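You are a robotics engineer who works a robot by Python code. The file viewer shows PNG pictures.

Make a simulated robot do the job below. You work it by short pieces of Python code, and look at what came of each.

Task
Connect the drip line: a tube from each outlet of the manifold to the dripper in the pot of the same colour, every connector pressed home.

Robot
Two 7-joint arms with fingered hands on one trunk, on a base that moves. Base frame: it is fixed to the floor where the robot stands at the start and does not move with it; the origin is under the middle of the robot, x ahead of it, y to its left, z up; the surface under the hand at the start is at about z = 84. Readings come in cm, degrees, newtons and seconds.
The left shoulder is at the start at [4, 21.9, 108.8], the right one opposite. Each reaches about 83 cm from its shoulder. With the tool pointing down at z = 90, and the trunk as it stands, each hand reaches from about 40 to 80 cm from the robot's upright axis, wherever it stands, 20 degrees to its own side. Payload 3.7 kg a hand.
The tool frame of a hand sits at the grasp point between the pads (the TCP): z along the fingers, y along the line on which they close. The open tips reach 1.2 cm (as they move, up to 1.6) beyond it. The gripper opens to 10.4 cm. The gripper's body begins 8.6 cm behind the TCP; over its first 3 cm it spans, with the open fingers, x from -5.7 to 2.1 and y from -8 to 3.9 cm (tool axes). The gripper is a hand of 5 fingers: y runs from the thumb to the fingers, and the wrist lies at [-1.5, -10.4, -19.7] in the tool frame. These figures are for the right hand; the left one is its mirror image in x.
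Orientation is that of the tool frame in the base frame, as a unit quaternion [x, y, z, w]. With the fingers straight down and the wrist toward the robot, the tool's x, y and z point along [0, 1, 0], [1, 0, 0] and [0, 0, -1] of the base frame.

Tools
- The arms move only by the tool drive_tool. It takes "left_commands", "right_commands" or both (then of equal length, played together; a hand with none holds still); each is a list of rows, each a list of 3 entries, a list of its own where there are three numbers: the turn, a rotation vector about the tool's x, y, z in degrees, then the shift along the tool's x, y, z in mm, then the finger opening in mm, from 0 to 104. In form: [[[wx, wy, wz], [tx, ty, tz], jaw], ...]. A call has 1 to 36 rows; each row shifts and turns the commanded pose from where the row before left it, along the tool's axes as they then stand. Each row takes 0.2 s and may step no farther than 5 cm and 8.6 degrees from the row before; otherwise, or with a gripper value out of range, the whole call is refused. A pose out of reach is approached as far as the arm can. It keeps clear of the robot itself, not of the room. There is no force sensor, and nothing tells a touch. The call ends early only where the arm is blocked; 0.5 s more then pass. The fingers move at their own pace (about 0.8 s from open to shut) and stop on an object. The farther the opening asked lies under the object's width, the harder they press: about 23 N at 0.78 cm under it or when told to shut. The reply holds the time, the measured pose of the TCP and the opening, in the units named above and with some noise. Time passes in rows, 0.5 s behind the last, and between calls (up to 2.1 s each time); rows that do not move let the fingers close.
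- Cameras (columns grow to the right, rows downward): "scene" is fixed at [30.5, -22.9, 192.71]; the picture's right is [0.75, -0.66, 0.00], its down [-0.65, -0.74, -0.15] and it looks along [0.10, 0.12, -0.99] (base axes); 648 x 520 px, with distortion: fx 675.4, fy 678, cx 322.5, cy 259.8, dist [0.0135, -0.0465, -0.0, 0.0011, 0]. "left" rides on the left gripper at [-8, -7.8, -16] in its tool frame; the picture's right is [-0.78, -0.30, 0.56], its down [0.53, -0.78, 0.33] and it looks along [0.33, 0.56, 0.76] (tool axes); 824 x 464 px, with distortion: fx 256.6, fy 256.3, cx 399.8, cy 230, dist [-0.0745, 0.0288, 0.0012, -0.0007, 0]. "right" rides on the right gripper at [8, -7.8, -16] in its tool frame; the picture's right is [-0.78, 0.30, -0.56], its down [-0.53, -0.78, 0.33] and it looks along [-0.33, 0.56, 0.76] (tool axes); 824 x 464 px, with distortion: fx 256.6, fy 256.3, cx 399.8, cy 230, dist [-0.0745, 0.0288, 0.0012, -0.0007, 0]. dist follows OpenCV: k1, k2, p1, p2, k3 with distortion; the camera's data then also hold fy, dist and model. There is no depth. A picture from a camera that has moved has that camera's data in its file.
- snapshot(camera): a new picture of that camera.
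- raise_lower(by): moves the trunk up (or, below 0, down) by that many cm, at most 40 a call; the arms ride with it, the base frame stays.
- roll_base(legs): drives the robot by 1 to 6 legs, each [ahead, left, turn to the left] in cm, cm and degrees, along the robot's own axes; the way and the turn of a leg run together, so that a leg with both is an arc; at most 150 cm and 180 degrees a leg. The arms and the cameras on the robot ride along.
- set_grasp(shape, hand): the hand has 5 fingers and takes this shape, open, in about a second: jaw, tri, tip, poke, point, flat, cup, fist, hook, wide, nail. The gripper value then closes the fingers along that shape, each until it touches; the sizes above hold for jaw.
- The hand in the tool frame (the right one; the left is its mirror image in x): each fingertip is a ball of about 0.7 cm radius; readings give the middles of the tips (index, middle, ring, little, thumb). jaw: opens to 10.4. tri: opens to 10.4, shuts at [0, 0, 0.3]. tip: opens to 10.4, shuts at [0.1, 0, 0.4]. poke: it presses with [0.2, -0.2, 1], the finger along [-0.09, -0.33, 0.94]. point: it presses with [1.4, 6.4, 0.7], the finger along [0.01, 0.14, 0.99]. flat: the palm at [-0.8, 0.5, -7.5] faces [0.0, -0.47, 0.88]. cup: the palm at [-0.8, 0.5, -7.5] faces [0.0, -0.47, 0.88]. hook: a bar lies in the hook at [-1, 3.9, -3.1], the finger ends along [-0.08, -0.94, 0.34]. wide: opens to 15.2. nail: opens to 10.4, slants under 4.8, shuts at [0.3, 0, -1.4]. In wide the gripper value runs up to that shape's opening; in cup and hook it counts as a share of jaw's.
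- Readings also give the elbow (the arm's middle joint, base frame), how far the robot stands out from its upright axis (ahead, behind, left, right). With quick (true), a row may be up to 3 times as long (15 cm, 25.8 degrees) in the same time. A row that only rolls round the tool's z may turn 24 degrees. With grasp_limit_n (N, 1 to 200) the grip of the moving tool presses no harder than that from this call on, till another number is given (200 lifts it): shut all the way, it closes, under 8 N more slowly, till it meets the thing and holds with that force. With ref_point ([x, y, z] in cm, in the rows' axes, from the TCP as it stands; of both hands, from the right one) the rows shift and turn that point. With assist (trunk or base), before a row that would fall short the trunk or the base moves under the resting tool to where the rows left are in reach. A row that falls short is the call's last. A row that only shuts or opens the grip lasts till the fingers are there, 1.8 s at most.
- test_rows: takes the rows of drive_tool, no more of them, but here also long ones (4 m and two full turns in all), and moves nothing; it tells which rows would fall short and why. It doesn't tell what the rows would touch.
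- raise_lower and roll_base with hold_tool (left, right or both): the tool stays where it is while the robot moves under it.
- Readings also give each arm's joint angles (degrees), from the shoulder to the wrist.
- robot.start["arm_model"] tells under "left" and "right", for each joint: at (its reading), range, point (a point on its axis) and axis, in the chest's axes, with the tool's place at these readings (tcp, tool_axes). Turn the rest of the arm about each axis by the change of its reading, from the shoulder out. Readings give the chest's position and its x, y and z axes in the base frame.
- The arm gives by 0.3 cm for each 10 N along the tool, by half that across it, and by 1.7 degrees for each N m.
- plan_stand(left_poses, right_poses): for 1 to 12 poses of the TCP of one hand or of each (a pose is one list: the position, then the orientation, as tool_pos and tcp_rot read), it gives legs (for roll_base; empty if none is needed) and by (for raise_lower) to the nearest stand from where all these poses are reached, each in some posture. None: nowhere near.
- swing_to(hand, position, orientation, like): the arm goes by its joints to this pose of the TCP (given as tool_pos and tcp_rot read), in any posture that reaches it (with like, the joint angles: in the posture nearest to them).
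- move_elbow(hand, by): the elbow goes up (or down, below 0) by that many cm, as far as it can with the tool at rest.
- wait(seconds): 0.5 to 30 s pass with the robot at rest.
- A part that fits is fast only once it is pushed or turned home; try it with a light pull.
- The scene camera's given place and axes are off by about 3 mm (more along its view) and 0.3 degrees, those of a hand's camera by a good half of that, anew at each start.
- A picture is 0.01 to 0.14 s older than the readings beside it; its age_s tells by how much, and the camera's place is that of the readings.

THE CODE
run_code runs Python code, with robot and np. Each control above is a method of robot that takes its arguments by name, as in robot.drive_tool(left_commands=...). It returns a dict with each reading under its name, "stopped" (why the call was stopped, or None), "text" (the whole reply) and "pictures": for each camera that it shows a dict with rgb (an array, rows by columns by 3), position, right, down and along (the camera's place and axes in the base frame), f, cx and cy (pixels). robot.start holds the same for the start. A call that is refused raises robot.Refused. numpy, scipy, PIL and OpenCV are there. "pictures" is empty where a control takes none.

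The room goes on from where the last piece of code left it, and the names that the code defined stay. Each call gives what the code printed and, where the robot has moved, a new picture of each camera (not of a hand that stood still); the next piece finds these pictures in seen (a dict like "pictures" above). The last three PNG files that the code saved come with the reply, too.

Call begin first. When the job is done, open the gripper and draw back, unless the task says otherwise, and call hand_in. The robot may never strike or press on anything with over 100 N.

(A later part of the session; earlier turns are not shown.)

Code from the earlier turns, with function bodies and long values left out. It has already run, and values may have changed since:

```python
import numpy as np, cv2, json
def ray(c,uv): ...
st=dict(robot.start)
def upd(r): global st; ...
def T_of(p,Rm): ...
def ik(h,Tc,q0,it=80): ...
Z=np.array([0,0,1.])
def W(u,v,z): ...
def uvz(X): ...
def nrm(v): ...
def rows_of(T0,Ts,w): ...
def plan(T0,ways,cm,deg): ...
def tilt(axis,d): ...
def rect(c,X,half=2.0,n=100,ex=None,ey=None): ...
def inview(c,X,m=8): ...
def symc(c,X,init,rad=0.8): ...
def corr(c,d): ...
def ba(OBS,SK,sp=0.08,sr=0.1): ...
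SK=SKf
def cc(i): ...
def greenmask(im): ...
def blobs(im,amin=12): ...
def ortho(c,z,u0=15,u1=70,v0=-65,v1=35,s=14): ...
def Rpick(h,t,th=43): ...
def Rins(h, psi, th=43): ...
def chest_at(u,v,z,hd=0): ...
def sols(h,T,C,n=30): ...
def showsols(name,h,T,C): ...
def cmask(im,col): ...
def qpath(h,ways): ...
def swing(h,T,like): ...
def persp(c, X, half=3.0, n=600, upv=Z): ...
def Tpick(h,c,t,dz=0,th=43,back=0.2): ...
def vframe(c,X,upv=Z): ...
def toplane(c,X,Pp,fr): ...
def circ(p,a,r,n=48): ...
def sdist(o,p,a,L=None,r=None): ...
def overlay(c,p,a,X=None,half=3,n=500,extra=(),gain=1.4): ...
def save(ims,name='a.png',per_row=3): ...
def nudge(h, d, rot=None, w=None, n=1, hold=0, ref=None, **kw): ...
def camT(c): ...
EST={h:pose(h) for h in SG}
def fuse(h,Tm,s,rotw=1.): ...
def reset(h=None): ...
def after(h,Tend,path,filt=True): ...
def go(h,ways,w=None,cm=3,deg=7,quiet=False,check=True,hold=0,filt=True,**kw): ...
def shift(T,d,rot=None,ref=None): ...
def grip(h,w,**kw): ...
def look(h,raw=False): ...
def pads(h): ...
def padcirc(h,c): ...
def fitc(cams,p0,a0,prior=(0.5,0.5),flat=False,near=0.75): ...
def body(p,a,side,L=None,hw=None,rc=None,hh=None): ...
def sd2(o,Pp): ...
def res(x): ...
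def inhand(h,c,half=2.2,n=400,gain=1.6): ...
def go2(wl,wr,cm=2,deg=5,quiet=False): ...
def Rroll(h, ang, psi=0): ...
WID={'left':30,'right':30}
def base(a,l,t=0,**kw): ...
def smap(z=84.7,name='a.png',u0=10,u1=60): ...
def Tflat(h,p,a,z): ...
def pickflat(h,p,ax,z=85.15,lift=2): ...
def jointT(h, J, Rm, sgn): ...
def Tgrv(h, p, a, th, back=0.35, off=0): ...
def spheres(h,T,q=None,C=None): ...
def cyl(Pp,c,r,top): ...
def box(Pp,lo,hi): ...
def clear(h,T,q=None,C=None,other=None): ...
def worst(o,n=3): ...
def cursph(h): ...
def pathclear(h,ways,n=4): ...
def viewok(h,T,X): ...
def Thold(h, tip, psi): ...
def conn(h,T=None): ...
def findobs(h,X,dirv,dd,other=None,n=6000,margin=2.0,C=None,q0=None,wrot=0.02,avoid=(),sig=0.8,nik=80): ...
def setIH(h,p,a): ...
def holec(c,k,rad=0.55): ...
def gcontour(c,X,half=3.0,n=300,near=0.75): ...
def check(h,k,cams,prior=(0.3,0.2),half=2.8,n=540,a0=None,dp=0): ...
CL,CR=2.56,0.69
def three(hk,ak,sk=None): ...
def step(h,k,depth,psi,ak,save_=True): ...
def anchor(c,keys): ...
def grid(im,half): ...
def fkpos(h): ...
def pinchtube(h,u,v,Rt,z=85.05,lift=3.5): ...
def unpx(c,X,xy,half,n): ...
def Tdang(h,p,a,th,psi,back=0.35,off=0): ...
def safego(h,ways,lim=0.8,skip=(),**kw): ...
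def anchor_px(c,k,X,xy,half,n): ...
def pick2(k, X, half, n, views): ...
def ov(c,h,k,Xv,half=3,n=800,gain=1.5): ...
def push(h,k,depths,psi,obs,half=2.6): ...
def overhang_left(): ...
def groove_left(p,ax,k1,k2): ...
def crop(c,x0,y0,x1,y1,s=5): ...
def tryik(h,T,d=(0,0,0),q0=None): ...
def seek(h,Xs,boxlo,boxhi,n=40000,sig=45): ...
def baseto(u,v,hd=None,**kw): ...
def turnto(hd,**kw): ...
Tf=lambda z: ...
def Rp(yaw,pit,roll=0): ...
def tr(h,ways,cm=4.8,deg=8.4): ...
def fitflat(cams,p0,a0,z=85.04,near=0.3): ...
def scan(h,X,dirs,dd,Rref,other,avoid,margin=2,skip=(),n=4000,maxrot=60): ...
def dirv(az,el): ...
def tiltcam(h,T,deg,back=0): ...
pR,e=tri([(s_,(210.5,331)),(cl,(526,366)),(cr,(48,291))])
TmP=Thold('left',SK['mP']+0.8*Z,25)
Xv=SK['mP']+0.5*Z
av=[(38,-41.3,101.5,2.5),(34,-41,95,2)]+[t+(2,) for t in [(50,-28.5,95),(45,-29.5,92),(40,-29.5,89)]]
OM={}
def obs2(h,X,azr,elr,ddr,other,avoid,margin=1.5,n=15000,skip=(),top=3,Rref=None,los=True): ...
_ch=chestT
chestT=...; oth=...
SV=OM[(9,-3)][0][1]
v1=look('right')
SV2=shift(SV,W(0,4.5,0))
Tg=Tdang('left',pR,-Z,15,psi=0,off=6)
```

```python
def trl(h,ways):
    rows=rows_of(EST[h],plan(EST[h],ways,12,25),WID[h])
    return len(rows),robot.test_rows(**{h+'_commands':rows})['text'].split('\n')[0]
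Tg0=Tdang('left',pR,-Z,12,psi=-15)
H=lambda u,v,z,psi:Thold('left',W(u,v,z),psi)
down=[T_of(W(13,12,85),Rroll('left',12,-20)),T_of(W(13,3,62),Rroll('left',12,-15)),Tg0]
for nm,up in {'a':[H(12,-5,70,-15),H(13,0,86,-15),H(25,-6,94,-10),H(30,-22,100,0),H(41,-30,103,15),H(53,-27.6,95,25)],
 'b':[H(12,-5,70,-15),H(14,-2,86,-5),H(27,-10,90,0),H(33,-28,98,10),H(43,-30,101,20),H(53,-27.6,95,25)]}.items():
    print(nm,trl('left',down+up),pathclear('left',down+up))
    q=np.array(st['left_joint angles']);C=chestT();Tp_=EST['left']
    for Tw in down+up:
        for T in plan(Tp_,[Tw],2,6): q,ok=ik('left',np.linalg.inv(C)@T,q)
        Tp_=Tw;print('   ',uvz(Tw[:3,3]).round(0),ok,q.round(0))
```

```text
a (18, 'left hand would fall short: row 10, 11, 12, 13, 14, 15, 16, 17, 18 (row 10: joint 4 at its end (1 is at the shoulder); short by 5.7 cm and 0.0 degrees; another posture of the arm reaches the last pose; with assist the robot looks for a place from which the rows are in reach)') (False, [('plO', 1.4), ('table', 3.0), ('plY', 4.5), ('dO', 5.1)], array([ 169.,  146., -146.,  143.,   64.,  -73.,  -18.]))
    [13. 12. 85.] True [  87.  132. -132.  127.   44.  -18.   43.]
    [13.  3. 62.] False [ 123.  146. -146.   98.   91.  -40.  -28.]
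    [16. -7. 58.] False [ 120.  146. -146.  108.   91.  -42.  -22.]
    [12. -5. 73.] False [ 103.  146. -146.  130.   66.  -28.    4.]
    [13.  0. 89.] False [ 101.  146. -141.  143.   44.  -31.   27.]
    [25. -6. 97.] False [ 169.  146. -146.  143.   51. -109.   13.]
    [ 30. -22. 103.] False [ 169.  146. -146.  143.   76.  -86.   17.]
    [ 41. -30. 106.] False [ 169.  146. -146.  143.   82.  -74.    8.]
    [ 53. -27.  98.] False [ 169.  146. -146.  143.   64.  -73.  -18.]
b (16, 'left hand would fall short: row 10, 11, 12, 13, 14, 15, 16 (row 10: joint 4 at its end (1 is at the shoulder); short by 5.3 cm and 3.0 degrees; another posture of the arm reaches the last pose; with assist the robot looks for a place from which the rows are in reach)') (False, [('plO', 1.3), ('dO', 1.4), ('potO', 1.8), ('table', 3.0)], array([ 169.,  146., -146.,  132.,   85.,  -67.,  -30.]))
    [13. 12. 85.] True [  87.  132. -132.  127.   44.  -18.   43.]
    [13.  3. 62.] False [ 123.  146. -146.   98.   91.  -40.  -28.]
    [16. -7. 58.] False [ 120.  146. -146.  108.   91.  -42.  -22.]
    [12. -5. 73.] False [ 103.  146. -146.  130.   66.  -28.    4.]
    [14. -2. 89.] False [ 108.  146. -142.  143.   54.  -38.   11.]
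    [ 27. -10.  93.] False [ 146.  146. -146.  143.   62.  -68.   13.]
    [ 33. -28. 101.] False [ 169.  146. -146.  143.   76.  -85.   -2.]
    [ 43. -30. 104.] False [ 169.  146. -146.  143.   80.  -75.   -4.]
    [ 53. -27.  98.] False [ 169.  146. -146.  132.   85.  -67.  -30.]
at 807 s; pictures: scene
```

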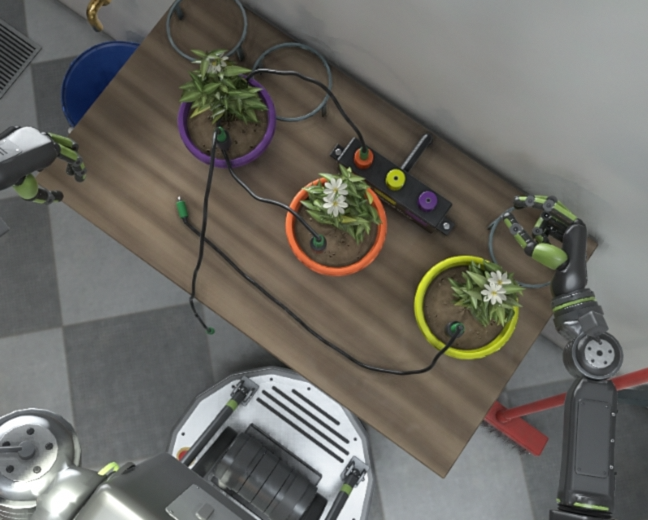

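```python
SVup=shift(SV2,W(-1,-8,15))
safego('right',[shift(SV2,W(0,-4,3)),SVup],skip=('plO','plP'))
baseto(-24,-31)
safego('left',[T_of(W(12,22,105),Rroll('left',12,-10)),T_of(W(22,14,100),Rroll('left',12,-15))])
down=[T_of(W(13,10,88),Rroll('left',12,-15)),T_of(W(13,3,64),Rroll('left',12,-10)),Tdang('left',pR,-Z,12,psi=-10)]
up=[H(13,-5,70,-10),H(13,-6,86,-10),H(20,-18,98,0),H(22,-27,104,10)]
print(trl('left',down+up),pathclear('left',down+up))
q=np.array(st['left_joint angles']);C=chestT();Tp_=EST['left']
for Tw in down+up:
    for T in plan(Tp_,[Tw],2,6): q,ok=ik('left',np.linalg.inv(C)@T,q)
    Tp_=Tw;print('   ',uvz(Tw[:3,3]).round(0),ok,q.round(0))
```

```text
True [('plY', 3.4), ('wall', 4.1), ('bench2', 4.8), ('rings', 4.9)] [ 63.  50. -62.  83. 135. -23.  15.]
meas-aim [-0.036 -0.103  0.025] right uvz [ 56.031 -47.034 112.44 ] w 0.9 q [63.6, 50.7, -62.9, 83.7, 134.3, -23.3, 16.0] elb [ 17.75  -78.495 113.29 ]
chest [-24.091 -30.943 121.79 ] [-16.1, -35.73, 13.7]
True [('table', 14.3), ('potP', 15.7), ('plP', 16.4), ('dP', 18.6)] [ 47.  89. -52. 106.  75. -49.  40.]
meas-aim [ 0.006  0.029 -0.04 ] left uvz [22.006 14.029 99.96 ] w 2.6 q [47.2, 90.2, -52.5, 106.2, 75.5, -47.9, 40.7] elb [-18.571  22.498 121.83 ]
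(13, 'every row is in reach') (True, [('table', 2.9), ('potO', 12.3), ('dO', 12.4), ('plO', 12.9)], array([ 74.,  33., -64., 120.,  53., -89.,  70.]))
    [13. 10. 88.] True [ 36.  96. -72. 120.  35. -28.  79.]
    [13.  3. 64.] True [ 19.  60. -74.  86. -15. -22. 111.]
    [16. -7. 58.] True [ 21.  41. -76.  73. -17. -28. 109.]
    [13. -5. 73.] True [ 25.  63. -78. 112.  -4. -46. 101.]
    [13. -6. 89.] True [ 40.  76. -72. 137.  20. -61.  89.]
    [ 20. -18. 101.] True [ 64.  50. -65. 130.  45. -85.  76.]
    [ 22. -27. 107.] True [ 74.  33. -64. 120.  53. -89.  70.]
at 814 s; pictures: scene, right, left
```

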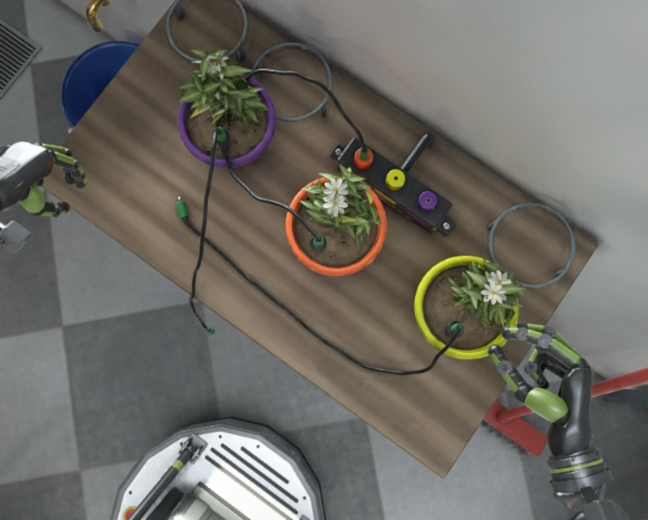

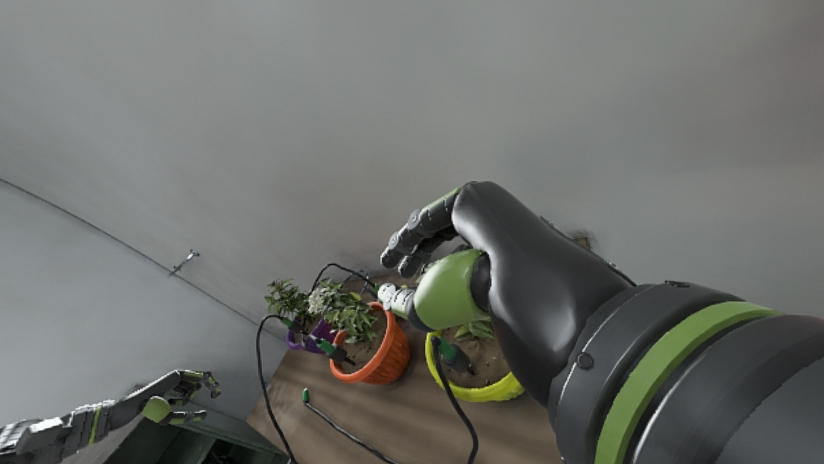

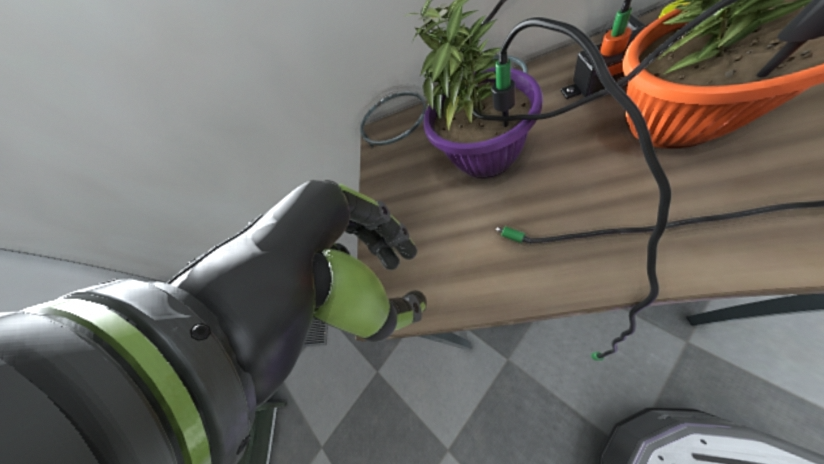

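```python
safego('left',down[:2]+[Tdang('left',pR,-Z,35,psi=-10,off=6)],w=32);ks=[look('left')]
safego('left',Tdang('left',pR,-Z,14,psi=-35,off=6));ks.append(look('left'))
pR,aR,q=fitc(ks,pR,-Z,prior=(1,0.2),near=1.2);print(uvz(pR),uvz(aR),q)
safego('left',Tdang('left',pR,-Z,14,psi=-15,off=3.2));ks.append(look('left'))
pR,aR,q=fitc(ks,pR,-Z,prior=(1,0.1),near=1.0);print(uvz(pR),uvz(aR),q)
save([overlay(k,pR,aR,half=3,gain=1.8) for k in ks])
```

```text
True [('table', 2.9), ('potP', 15.8), ('plP', 17.3), ('dP', 19.0)] [  3.  36. -35.  52. -36.  20. 114.]
meas-aim [0.09  0.126 0.066] left uvz [14.685 -0.795 58.18 ] w 3.31 q [3.3, 36.5, -36.4, 53.1, -34.0, 18.8, 113.5] elb [-17.006   8.425  95.83 ]
True [('table', 10.4), ('potP', 21.9), ('dP', 22.0), ('plP', 22.6)] [  4.  40. -55.  78. -22. -40. 118.]
meas-aim [-0.114  0.065  0.003] left uvz [12.084 -2.018 58.17 ] w 3.31 q [3.3, 40.3, -54.9, 79.3, -21.3, -40.3, 117.6] elb [-17.723  10.183  96.48 ]
[15.887 -6.659 56.814] [ 0.056  0.014 -0.998] [0.035, 0.023]
True [('table', 10.3), ('dP', 21.4), ('potP', 21.4), ('potO', 21.9)] [ 12.  41. -63.  71. -19. -23. 107.]
meas-aim [-0.227  0.025  0.027] left uvz [14.713 -3.487 57.53 ] w 3.31 q [10.9, 41.0, -61.2, 71.6, -19.6, -23.1, 107.0] elb [-14.776  10.242  97.39 ]
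[15.876 -6.641 56.735] [ 0.024  0.004 -1.   ] [0.076, 0.025, 0.058]
at 822 s; pictures: scene, left, a.png
```

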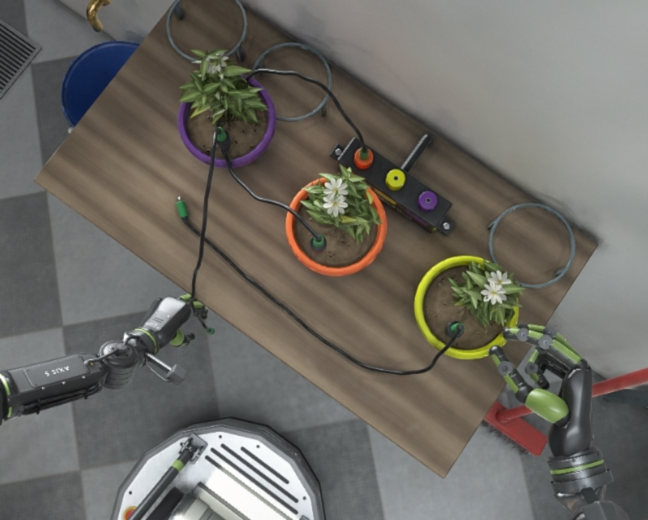

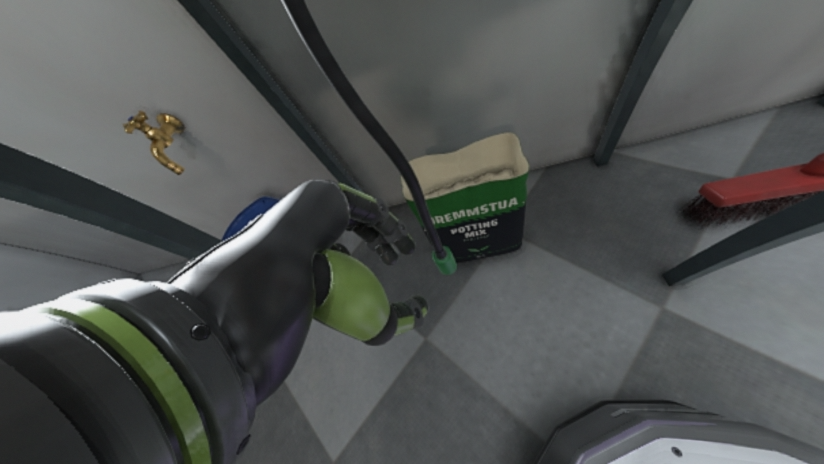

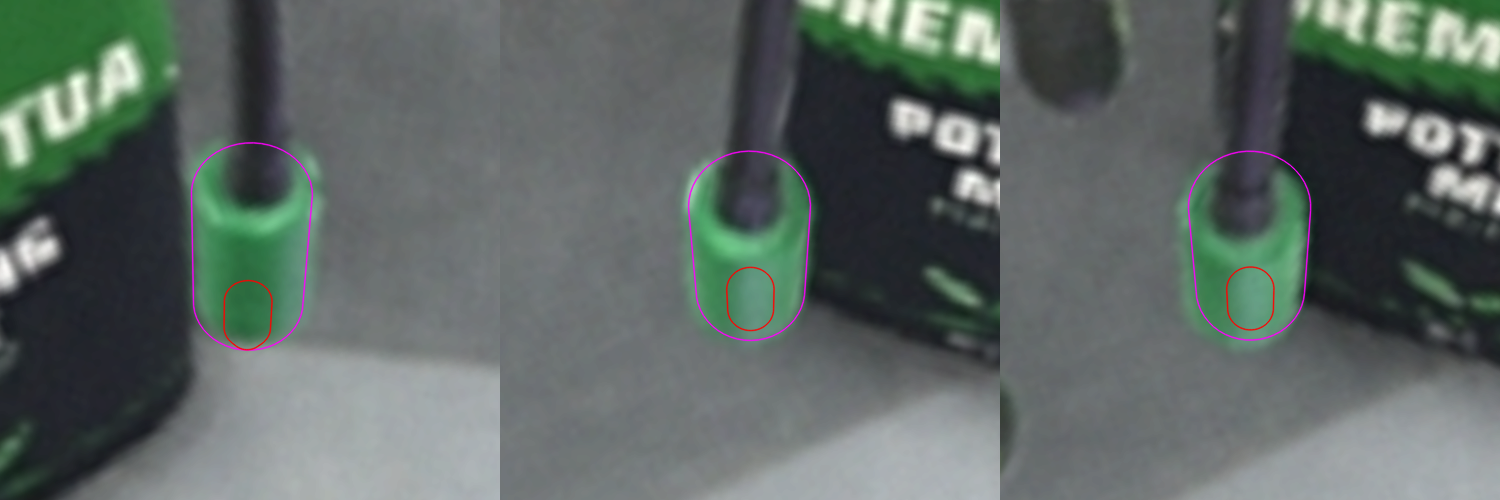

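```python
go('left',Tdang('left',pR,-Z,14,psi=-15,off=1.3),cm=1);k5=look('left')
p5,a5,q=fitc([k5],pR,-Z,prior=(0.1,0.03),near=1.0);print(uvz(p5-pR),q);pR=p5
go('left',Tdang('left',pR,-Z,14,psi=-15,off=0),cm=0.6);upd(robot.wait(seconds=0.5));k6=look('left')
p6,a6,q=fitc([k6],pR,-Z,prior=(0.1,0.03),near=1.0);print('last',uvz(p6-pR),q)
save([overlay(k,pR,-Z,half=3,n=400,gain=1.8) for k in (k5,k6)]+[inhand('left',k6)],per_row=4)
```

```text
meas-aim [-0.064 -0.042  0.015] left uvz [15.357 -5.372 57.44 ] w 3.31 q [12.4, 39.2, -62.7, 71.6, -17.7, -25.3, 104.8] elb [-14.025   9.731  96.96 ]
[ 0.003  0.032 -0.001] [0.017]
meas-aim [ 0.073  0.172 -0.114] left uvz [15.833 -6.382 57.31 ] w 3.31 q [13.8, 38.2, -64.5, 71.6, -17.5, -26.9, 105.4] elb [-13.38    9.122  96.94 ]
last [-0.018  0.069 -0.007] [0.042]
at 824 s; pictures: scene, left, a.png
```

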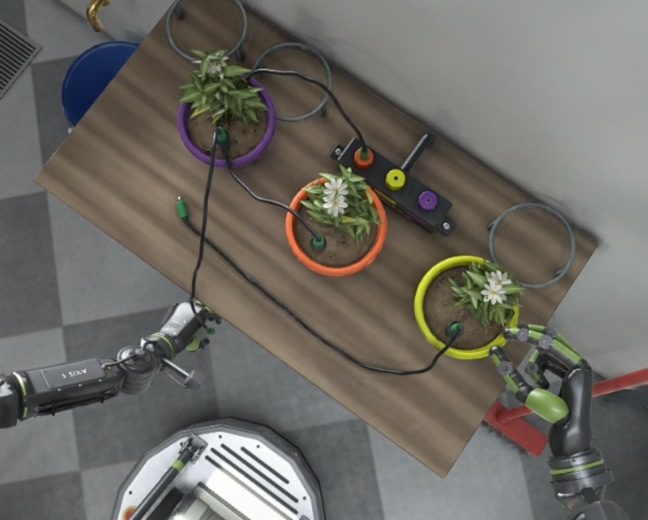

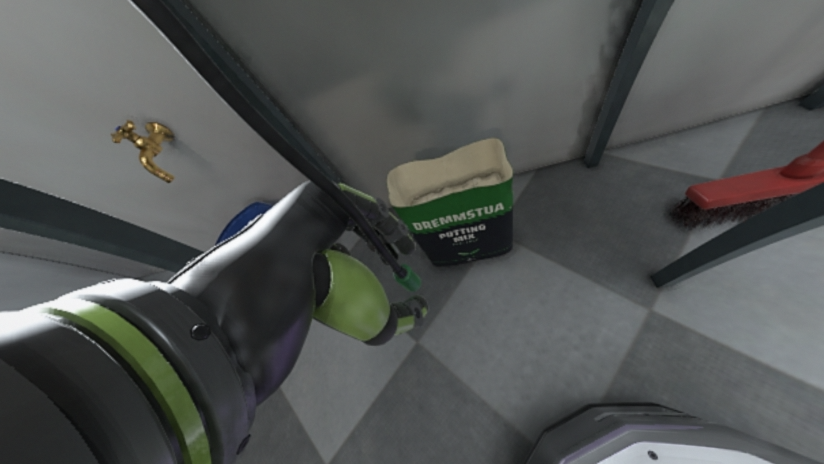

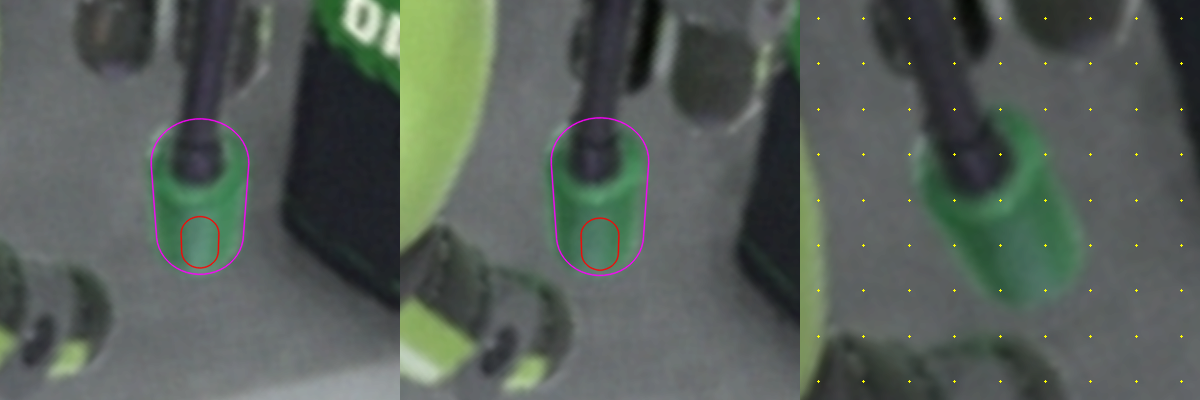

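```python
grip('left',18);grip('left',0,grasp_limit_n=10);setIH('left',p6,-Z)
f=st['left_fingertips'];print(f)
ims=[inhand('left',look('left'))]
if 0.55<f[0][1]<1.45 and 0.55<f[1][1]<1.45 and st['left_width']>0.45:
    go('left',[H(13.5,-3,68,-20),H(13,-3,86,-20),H(16,-10,97,-10),H(20,-20,102,0),H(22,-27,103,15)],cm=3)
    print(st['left_fingertips']);c3=look('left');ims.append(inhand('left',c3));c1=look('right')
    p_,a_=conn('left');ims+=[overlay(c,p_,a_,n=400,gain=1.6) for c in (c1,look('scene'))]
save(ims,per_row=4)
```

```text
left width 1.82 tips [-0.77, 1.43, 0.29] [-0.01, -1.13, 0.22]
left width 0.5 tips [-0.89, 0.99, 0.38] [0.0, -1.28, 0.35]
IH (array([0.12 , 0.064, 0.667]), array([0.24 , 0.   , 0.971])) theta 13.914814075230769
[[-0.89, 0.99, 0.38], [0.87, 0.8, 0.43], [2.58, -0.68, -5.52], [3.61, -0.8, -6.16], [0.0, -1.28, 0.35]]
meas-aim [-0.006 -0.159 -0.036] left uvz [ 21.943 -27.1   105.92 ] w 0.05 q [65.9, 33.1, -54.8, 119.0, 54.8, -87.5, 61.0] elb [  5.199   6.901 111.55 ]
[[-0.93, 1.34, 0.47], [0.9, 0.72, 0.29], [2.47, -0.45, -6.44], [3.61, -0.53, -7.08], [0.11, -0.96, 0.24]]
at 833 s; pictures: scene, left, a.png
```

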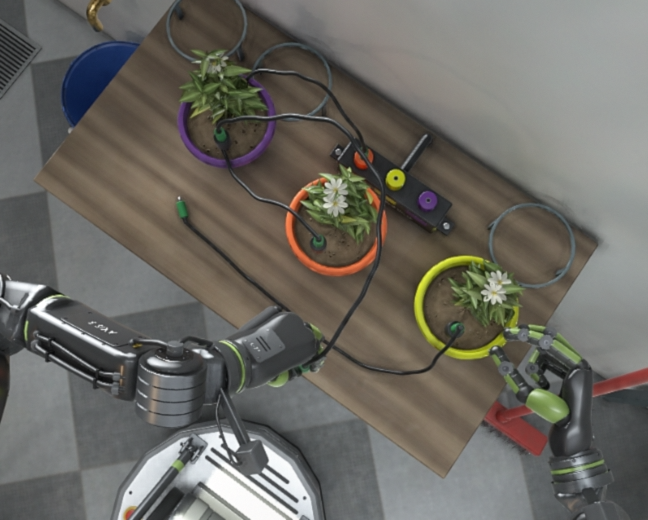

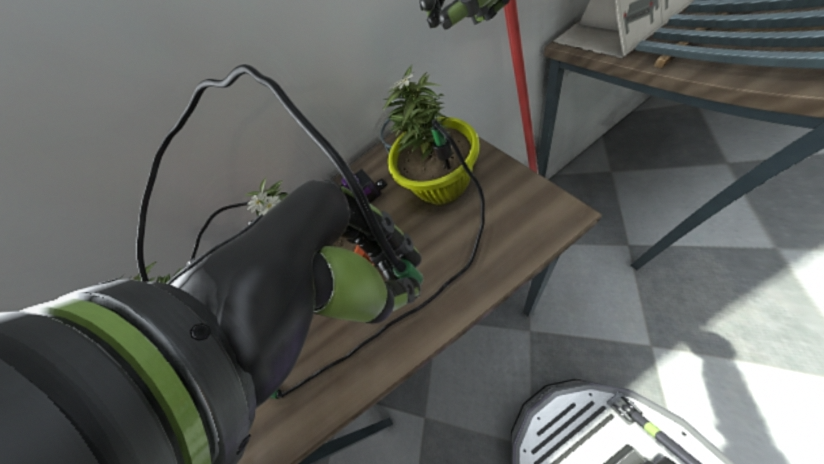

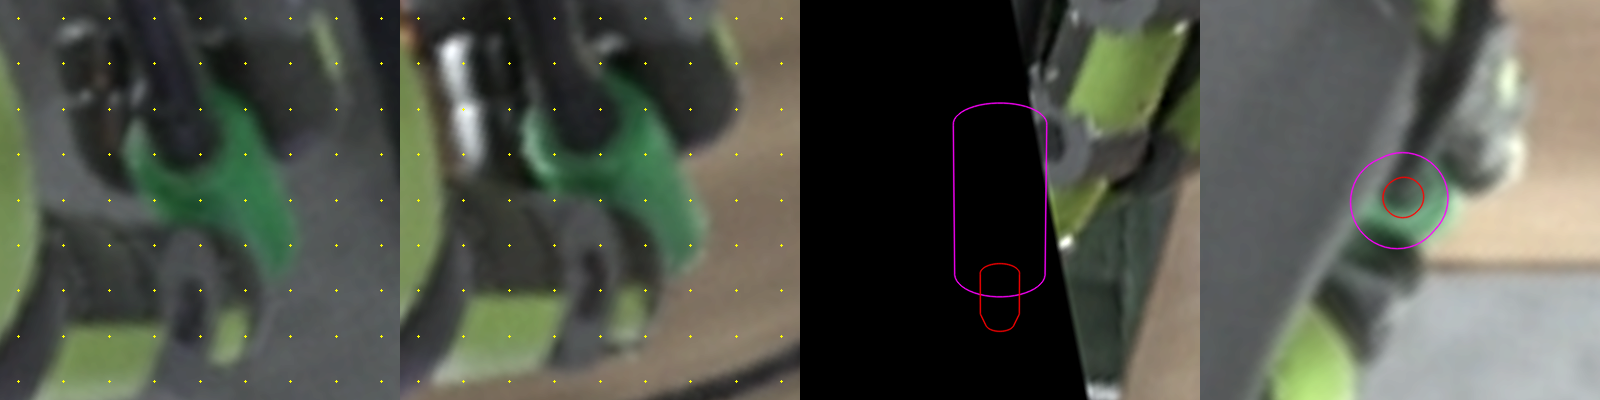

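```python
c3=look('left');print(st['left_fingertips'],st['left_width']);ims=ims[:2]+[inhand('left',c3)]
upd(robot.wait(seconds=0.5));c3=look('left');print(st['left_fingertips'],st['left_width']);ims+=[inhand('left',c3)]
save(ims,per_row=4)
```

```text
[[-0.93, 1.34, 0.47], [0.9, 0.72, 0.29], [2.47, -0.45, -6.44], [3.61, -0.53, -7.08], [0.11, -0.96, 0.24]] 0.05
[[-0.93, 1.34, 0.47], [0.9, 0.72, 0.29], [2.47, -0.45, -6.44], [3.61, -0.53, -7.08], [0.11, -0.96, 0.24]] 0.05
at 834 s; pictures: scene, a.png
```

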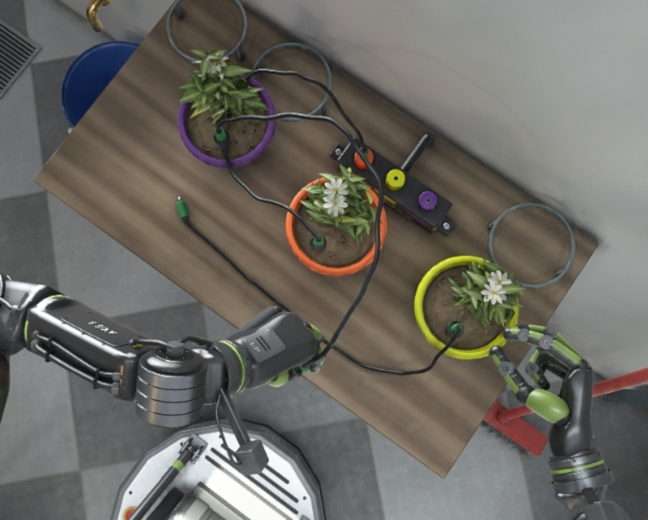

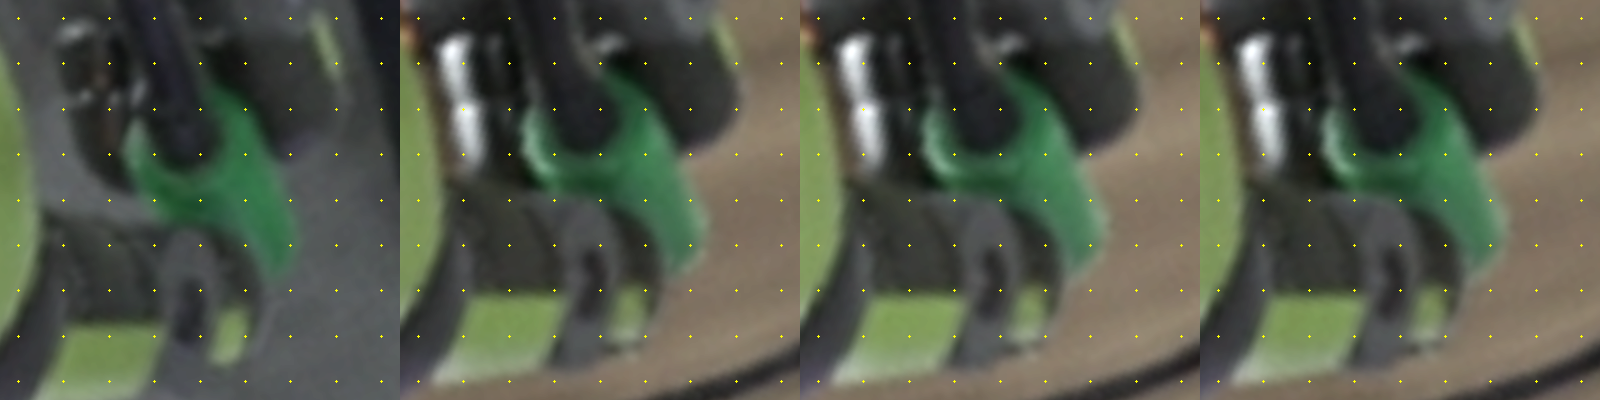

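```python
baseto(-6,-33)
print(st['left_fingertips'],uvz(EST['left'][:3,3]))
c3=look('left');ims=[inhand('left',c3)]
if st['left_fingertips'][4][1]<-0.6:
    go2([H(47,-29,101,20),H(52.5,-27.8,95.5,20)],[shift(SV2,W(0,-4,3)),SV2],cm=3,deg=7)
    go('left',Thold('left',SK['mP']+1.4*Z,20),cm=1.5)
    print(st['left_fingertips'])
    v1=look('right');c3=look('left');s_=look('scene');ims.append(inhand('left',c3))
    save([ov(v1,'left','mP',Xv+Z),ov(s_,'left','mP',Xv+Z)],'b.png');ims.append(ov(c3,'left','mP',Xv+Z,n=400))
save(ims,per_row=4)
```

```text
chest [ -5.864 -33.212 121.66 ] [1.42, -33.54, 13.9]
[[-0.93, 1.34, 0.47], [0.9, 0.72, 0.29], [2.47, -0.45, -6.44], [3.61, -0.53, -7.08], [0.11, -0.96, 0.24]] [ 39.604 -28.903 105.94 ]
left uvz [ 52.516 -27.541  98.47 ] w 0.0 q [63.5, 26.4, -56.7, 85.7, 56.4, -68.4, 33.1] elb [ 24.146   1.525 109.59 ]
right uvz [ 57.001 -38.688  97.45 ] w 0.9 q [45.9, 31.6, -53.5, 70.2, 134.0, -21.0, -5.6] elb [ 18.744 -69.836 103.34 ]
meas-aim [ 0.096 -0.048 -0.031] left uvz [ 53.14  -27.599  95.52 ] w 0.0 q [61.1, 25.6, -57.4, 82.9, 55.1, -65.0, 31.4] elb [ 23.953   1.026 108.53 ]
[[-1.05, 1.12, 0.59], [0.9, 0.72, 0.29], [2.47, -0.45, -6.44], [3.61, -0.53, -7.08], [0.11, -0.96, 0.24]]
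at 840 s; pictures: scene, right, left, b.png, a.png
```

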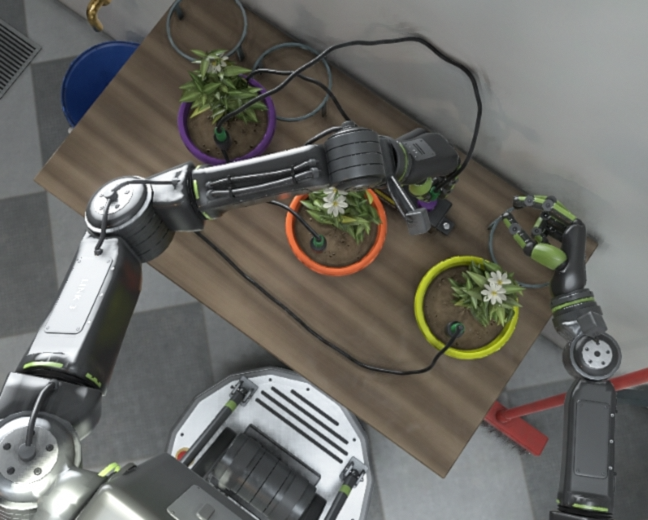

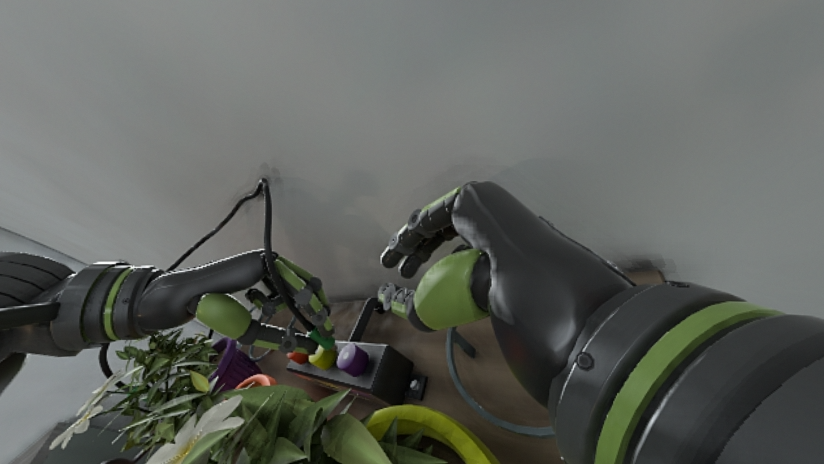

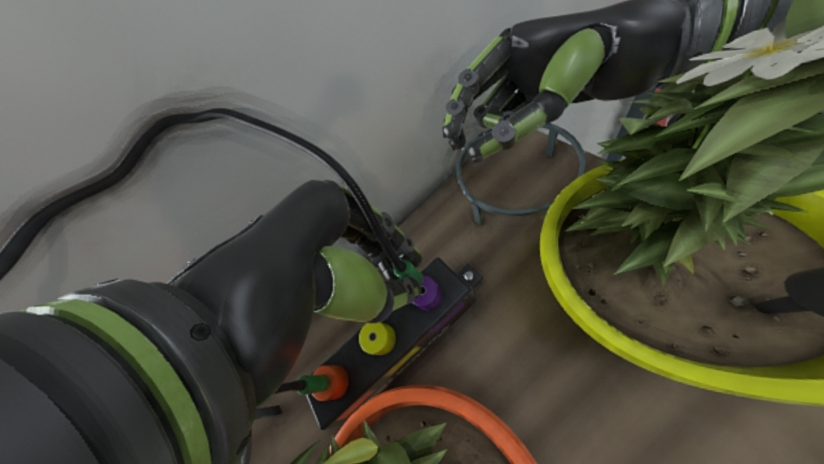

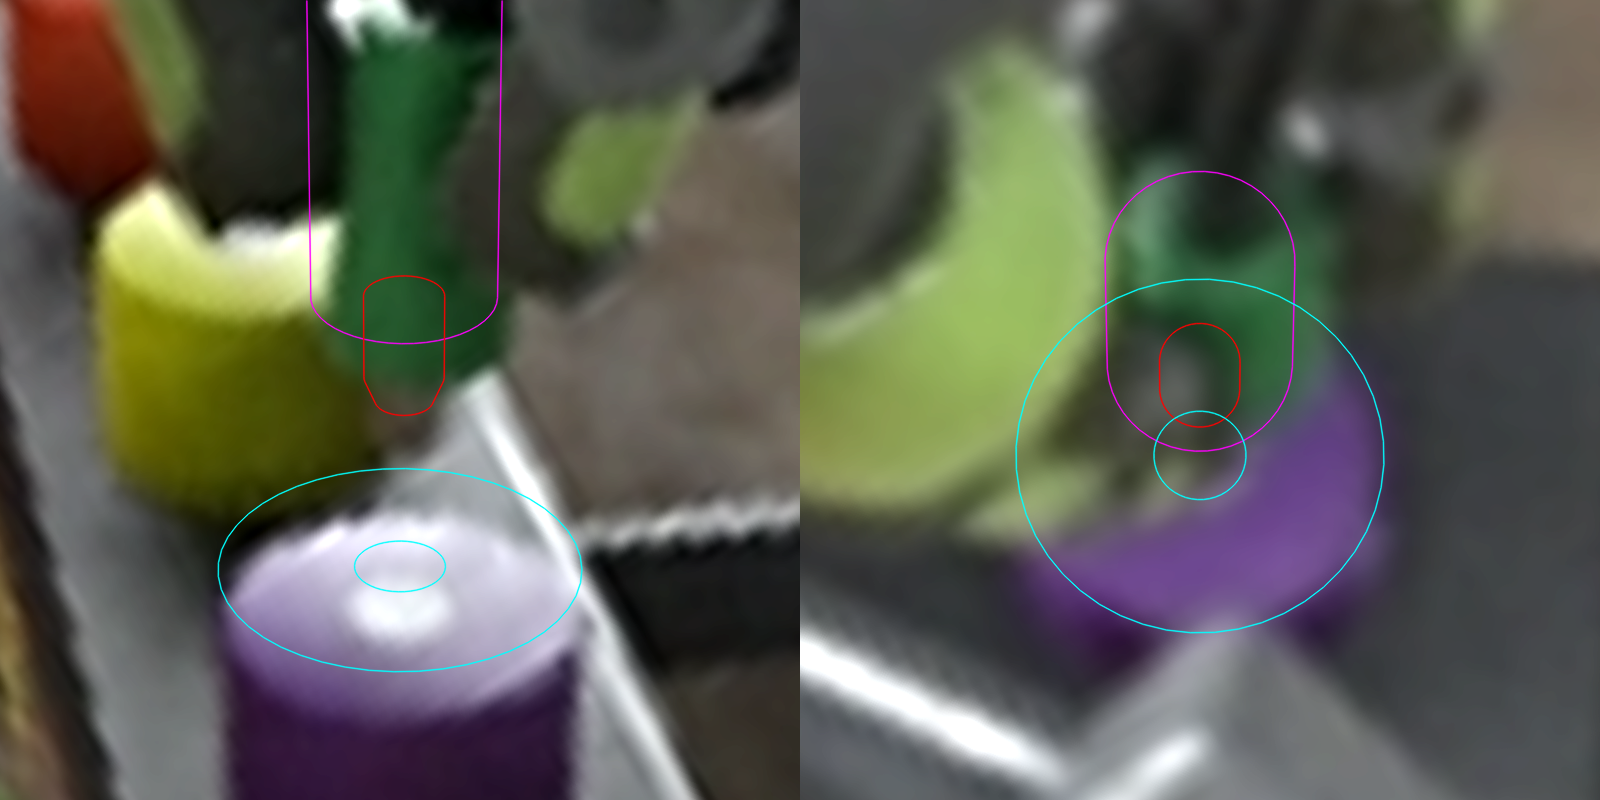

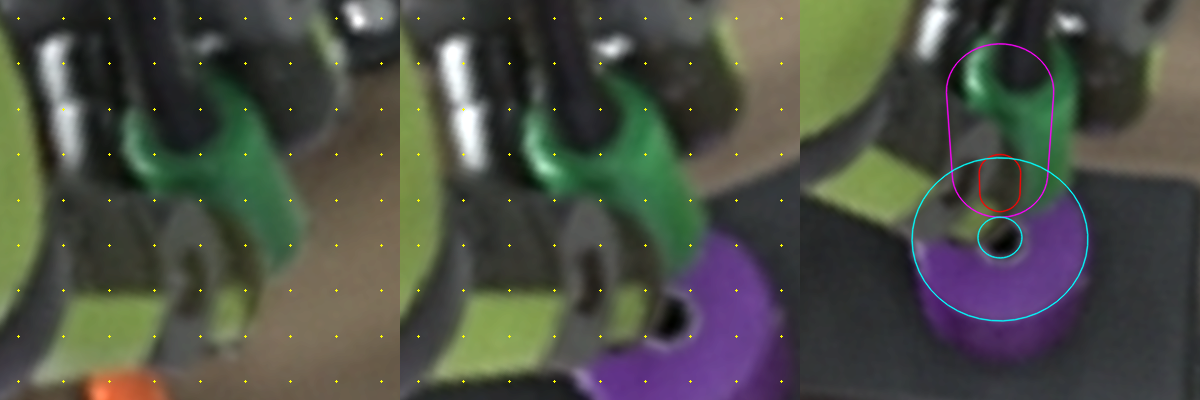

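```python
def pick3(k,X,side,own):
    # each: (cam, half, n, hole px, lower axis px, upper axis px); side's lower px is the tip end
    N=[];O=[];rays=[]
    for c,half,n,hp,tp,up_ in (side,own):
        uvt,uvu=unpx(c,X,tp,half,n),unpx(c,X,up_,half,n);c2_,off=anchor_px(c,k,X,hp,half,n)
        o,d=ray(c2_,uvt);N.append(nrm(np.cross(d,ray(c2_,uvu)[1])));O.append(o);rays.append((o,d))
    a=nrm(np.cross(N[0],N[1]));a*=-np.sign(a[2]);o,d=rays[0];tip=o+d*((O[1]-o)@N[1])/(d@N[1])
    print('tip-socket',uvz(tip-SK[k]),'axis',uvz(a));return tip-a*(CL/2+1.0),a
Xw=Xv+Z
p_,a_=pick3('mP',Xw,(v1,3,800,(402,610),(407,463),(438,80)),(c3,3,400,(203,238),(222,190),(222,70)))
setIH('left',p_,a_)
go('left',Thold('left',SK['mP']+0.5*Z,20),cm=0.8)
print(st['left_fingertips'])
v1=look('right');c3=look('left');s_=look('scene')
save([ov(v1,'left','mP',Xw,gain=1.9),ov(c3,'left','mP',Xw)],'b.png');save([ov(s_,'left','mP',Xw,n=500)])
```

```text
tip-socket [-0.027 -0.286  1.519] axis [-0.075 -0.021 -0.997]
IH (array([-0.09 ,  0.252,  0.596]), array([ 0.195, -0.063,  0.979])) theta 11.246290700587153
meas-aim [-0.017 -0.107 -0.105] left uvz [ 52.872 -27.432  94.42 ] w 0.0 q [58.7, 27.0, -58.3, 86.7, 49.4, -62.1, 33.5] elb [ 22.847   1.942 107.54 ]
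[[-1.05, 1.12, 0.59], [0.9, 0.72, 0.29], [2.47, -0.45, -6.44], [3.61, -0.53, -7.08], [0.11, -0.96, 0.24]]
at 841 s; pictures: scene, left, b.png, a.png
```

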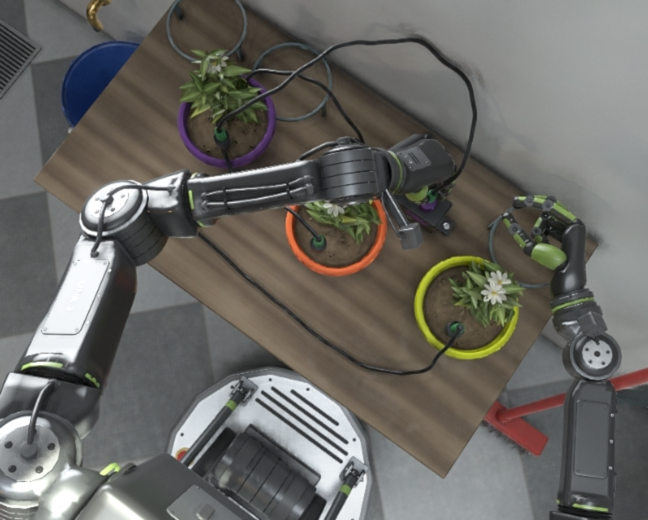

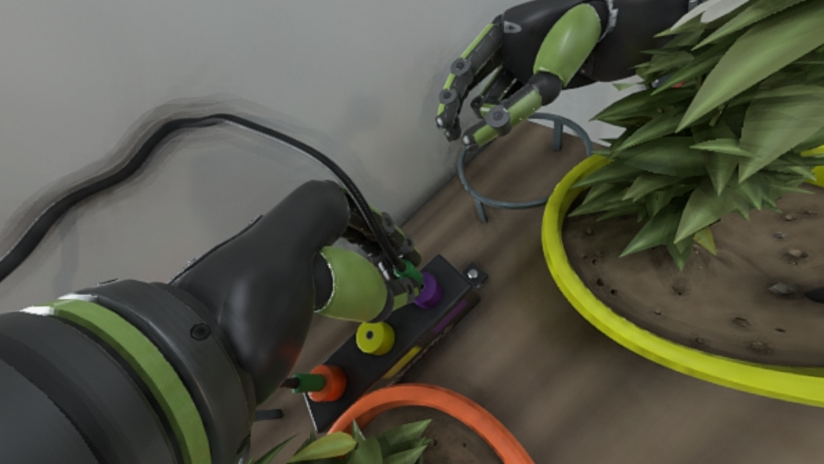

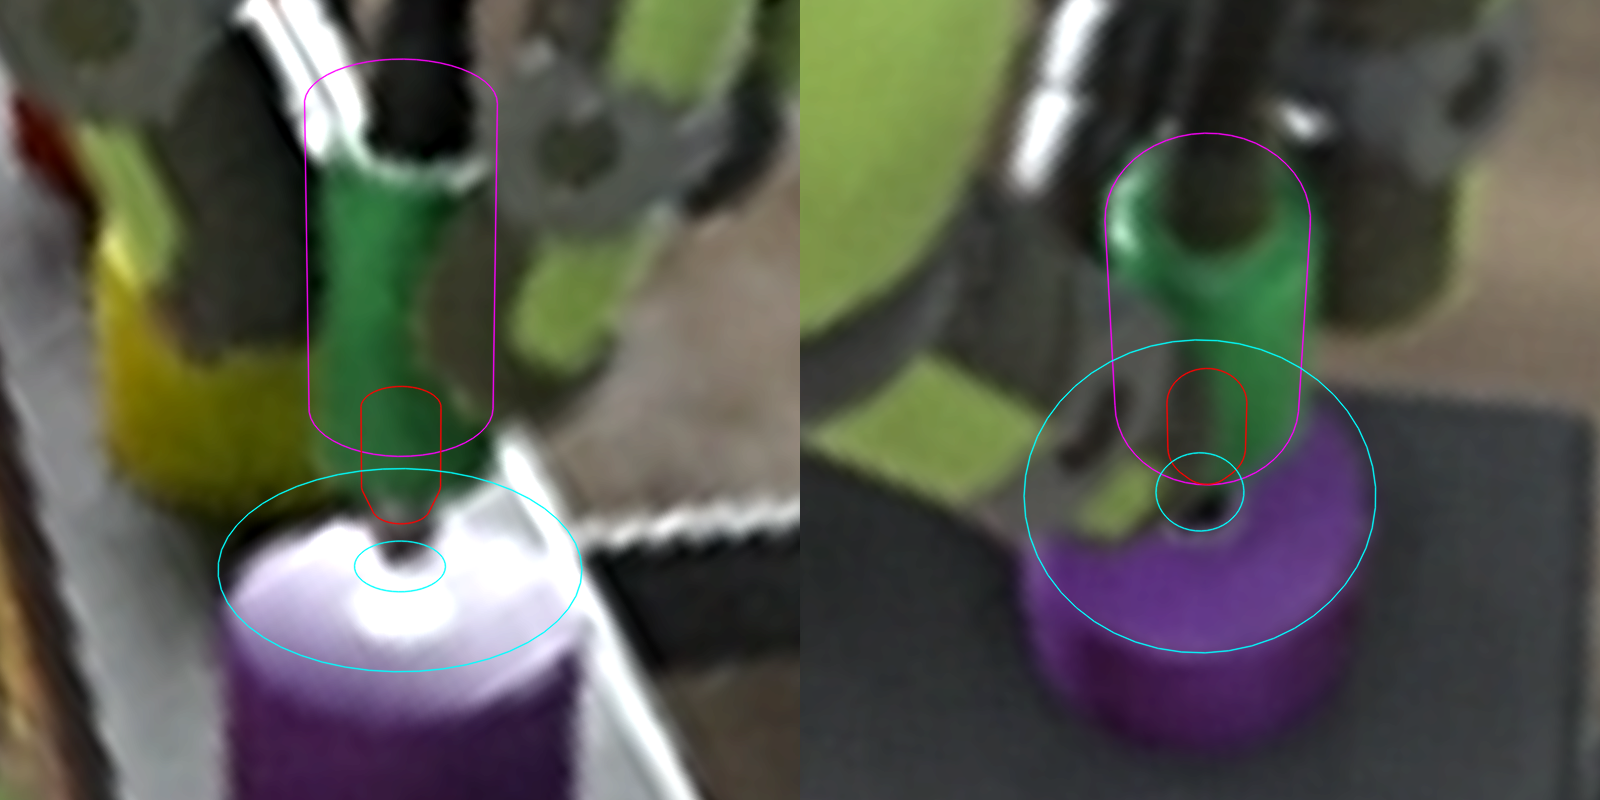

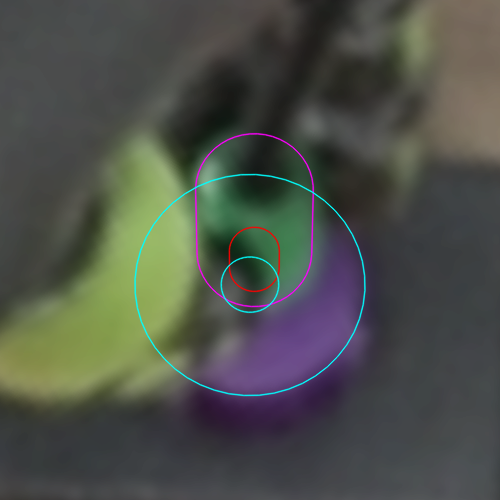

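```python
p_,a_=pick3('mP',Xw,(v1,3,800,(404,610),(403,570),(418,100)),(c3,3,800,(399,508),(408,420),(414,205)))
setIH('left',p_,a_)
go('left',Thold('left',SK['mP']+0.3*Z,20),cm=0.5,quiet=True,check=False)
push('left','mP',[0.0,0.35,0.7],20,v1)
c3=look('left');save([ov(c3,'left','mP',Xw,n=500),ov(look('scene'),'left','mP',Xw,n=500)],'b.png')
```

```text
tip-socket [-0.021 -0.059  0.412] axis [-0.025  0.009 -1.   ]
IH (array([-0.088,  0.294,  0.657]), array([ 0.194, -0.09 ,  0.977])) theta 11.227264519541508
aim 0.00 give [-0.03 -0.12  0.22] cam give 0.19 hand depth -0.20 fk [ 52.64 -27.33  94.36] [-1.05, 1.12, 0.59] [0.9, 0.72, 0.29] [0.11, -0.96, 0.24]
aim 0.35 give [ 0.07 -0.02  0.04] cam give 0.09 hand depth 0.29 fk [ 52.67 -27.21  93.97] [-1.05, 1.12, 0.59] [1.03, 0.89, 0.26] [0.11, -0.96, 0.24]
aim 0.70 give [-0.15 -0.08  0.31] cam give 0.37 hand depth 0.36 fk [ 52.66 -27.18  93.77] [-1.05, 1.12, 0.59] [1.03, 0.89, 0.26] [0.11, -0.96, 0.24]
at 844 s; pictures: scene, left, a.png, b.png
```

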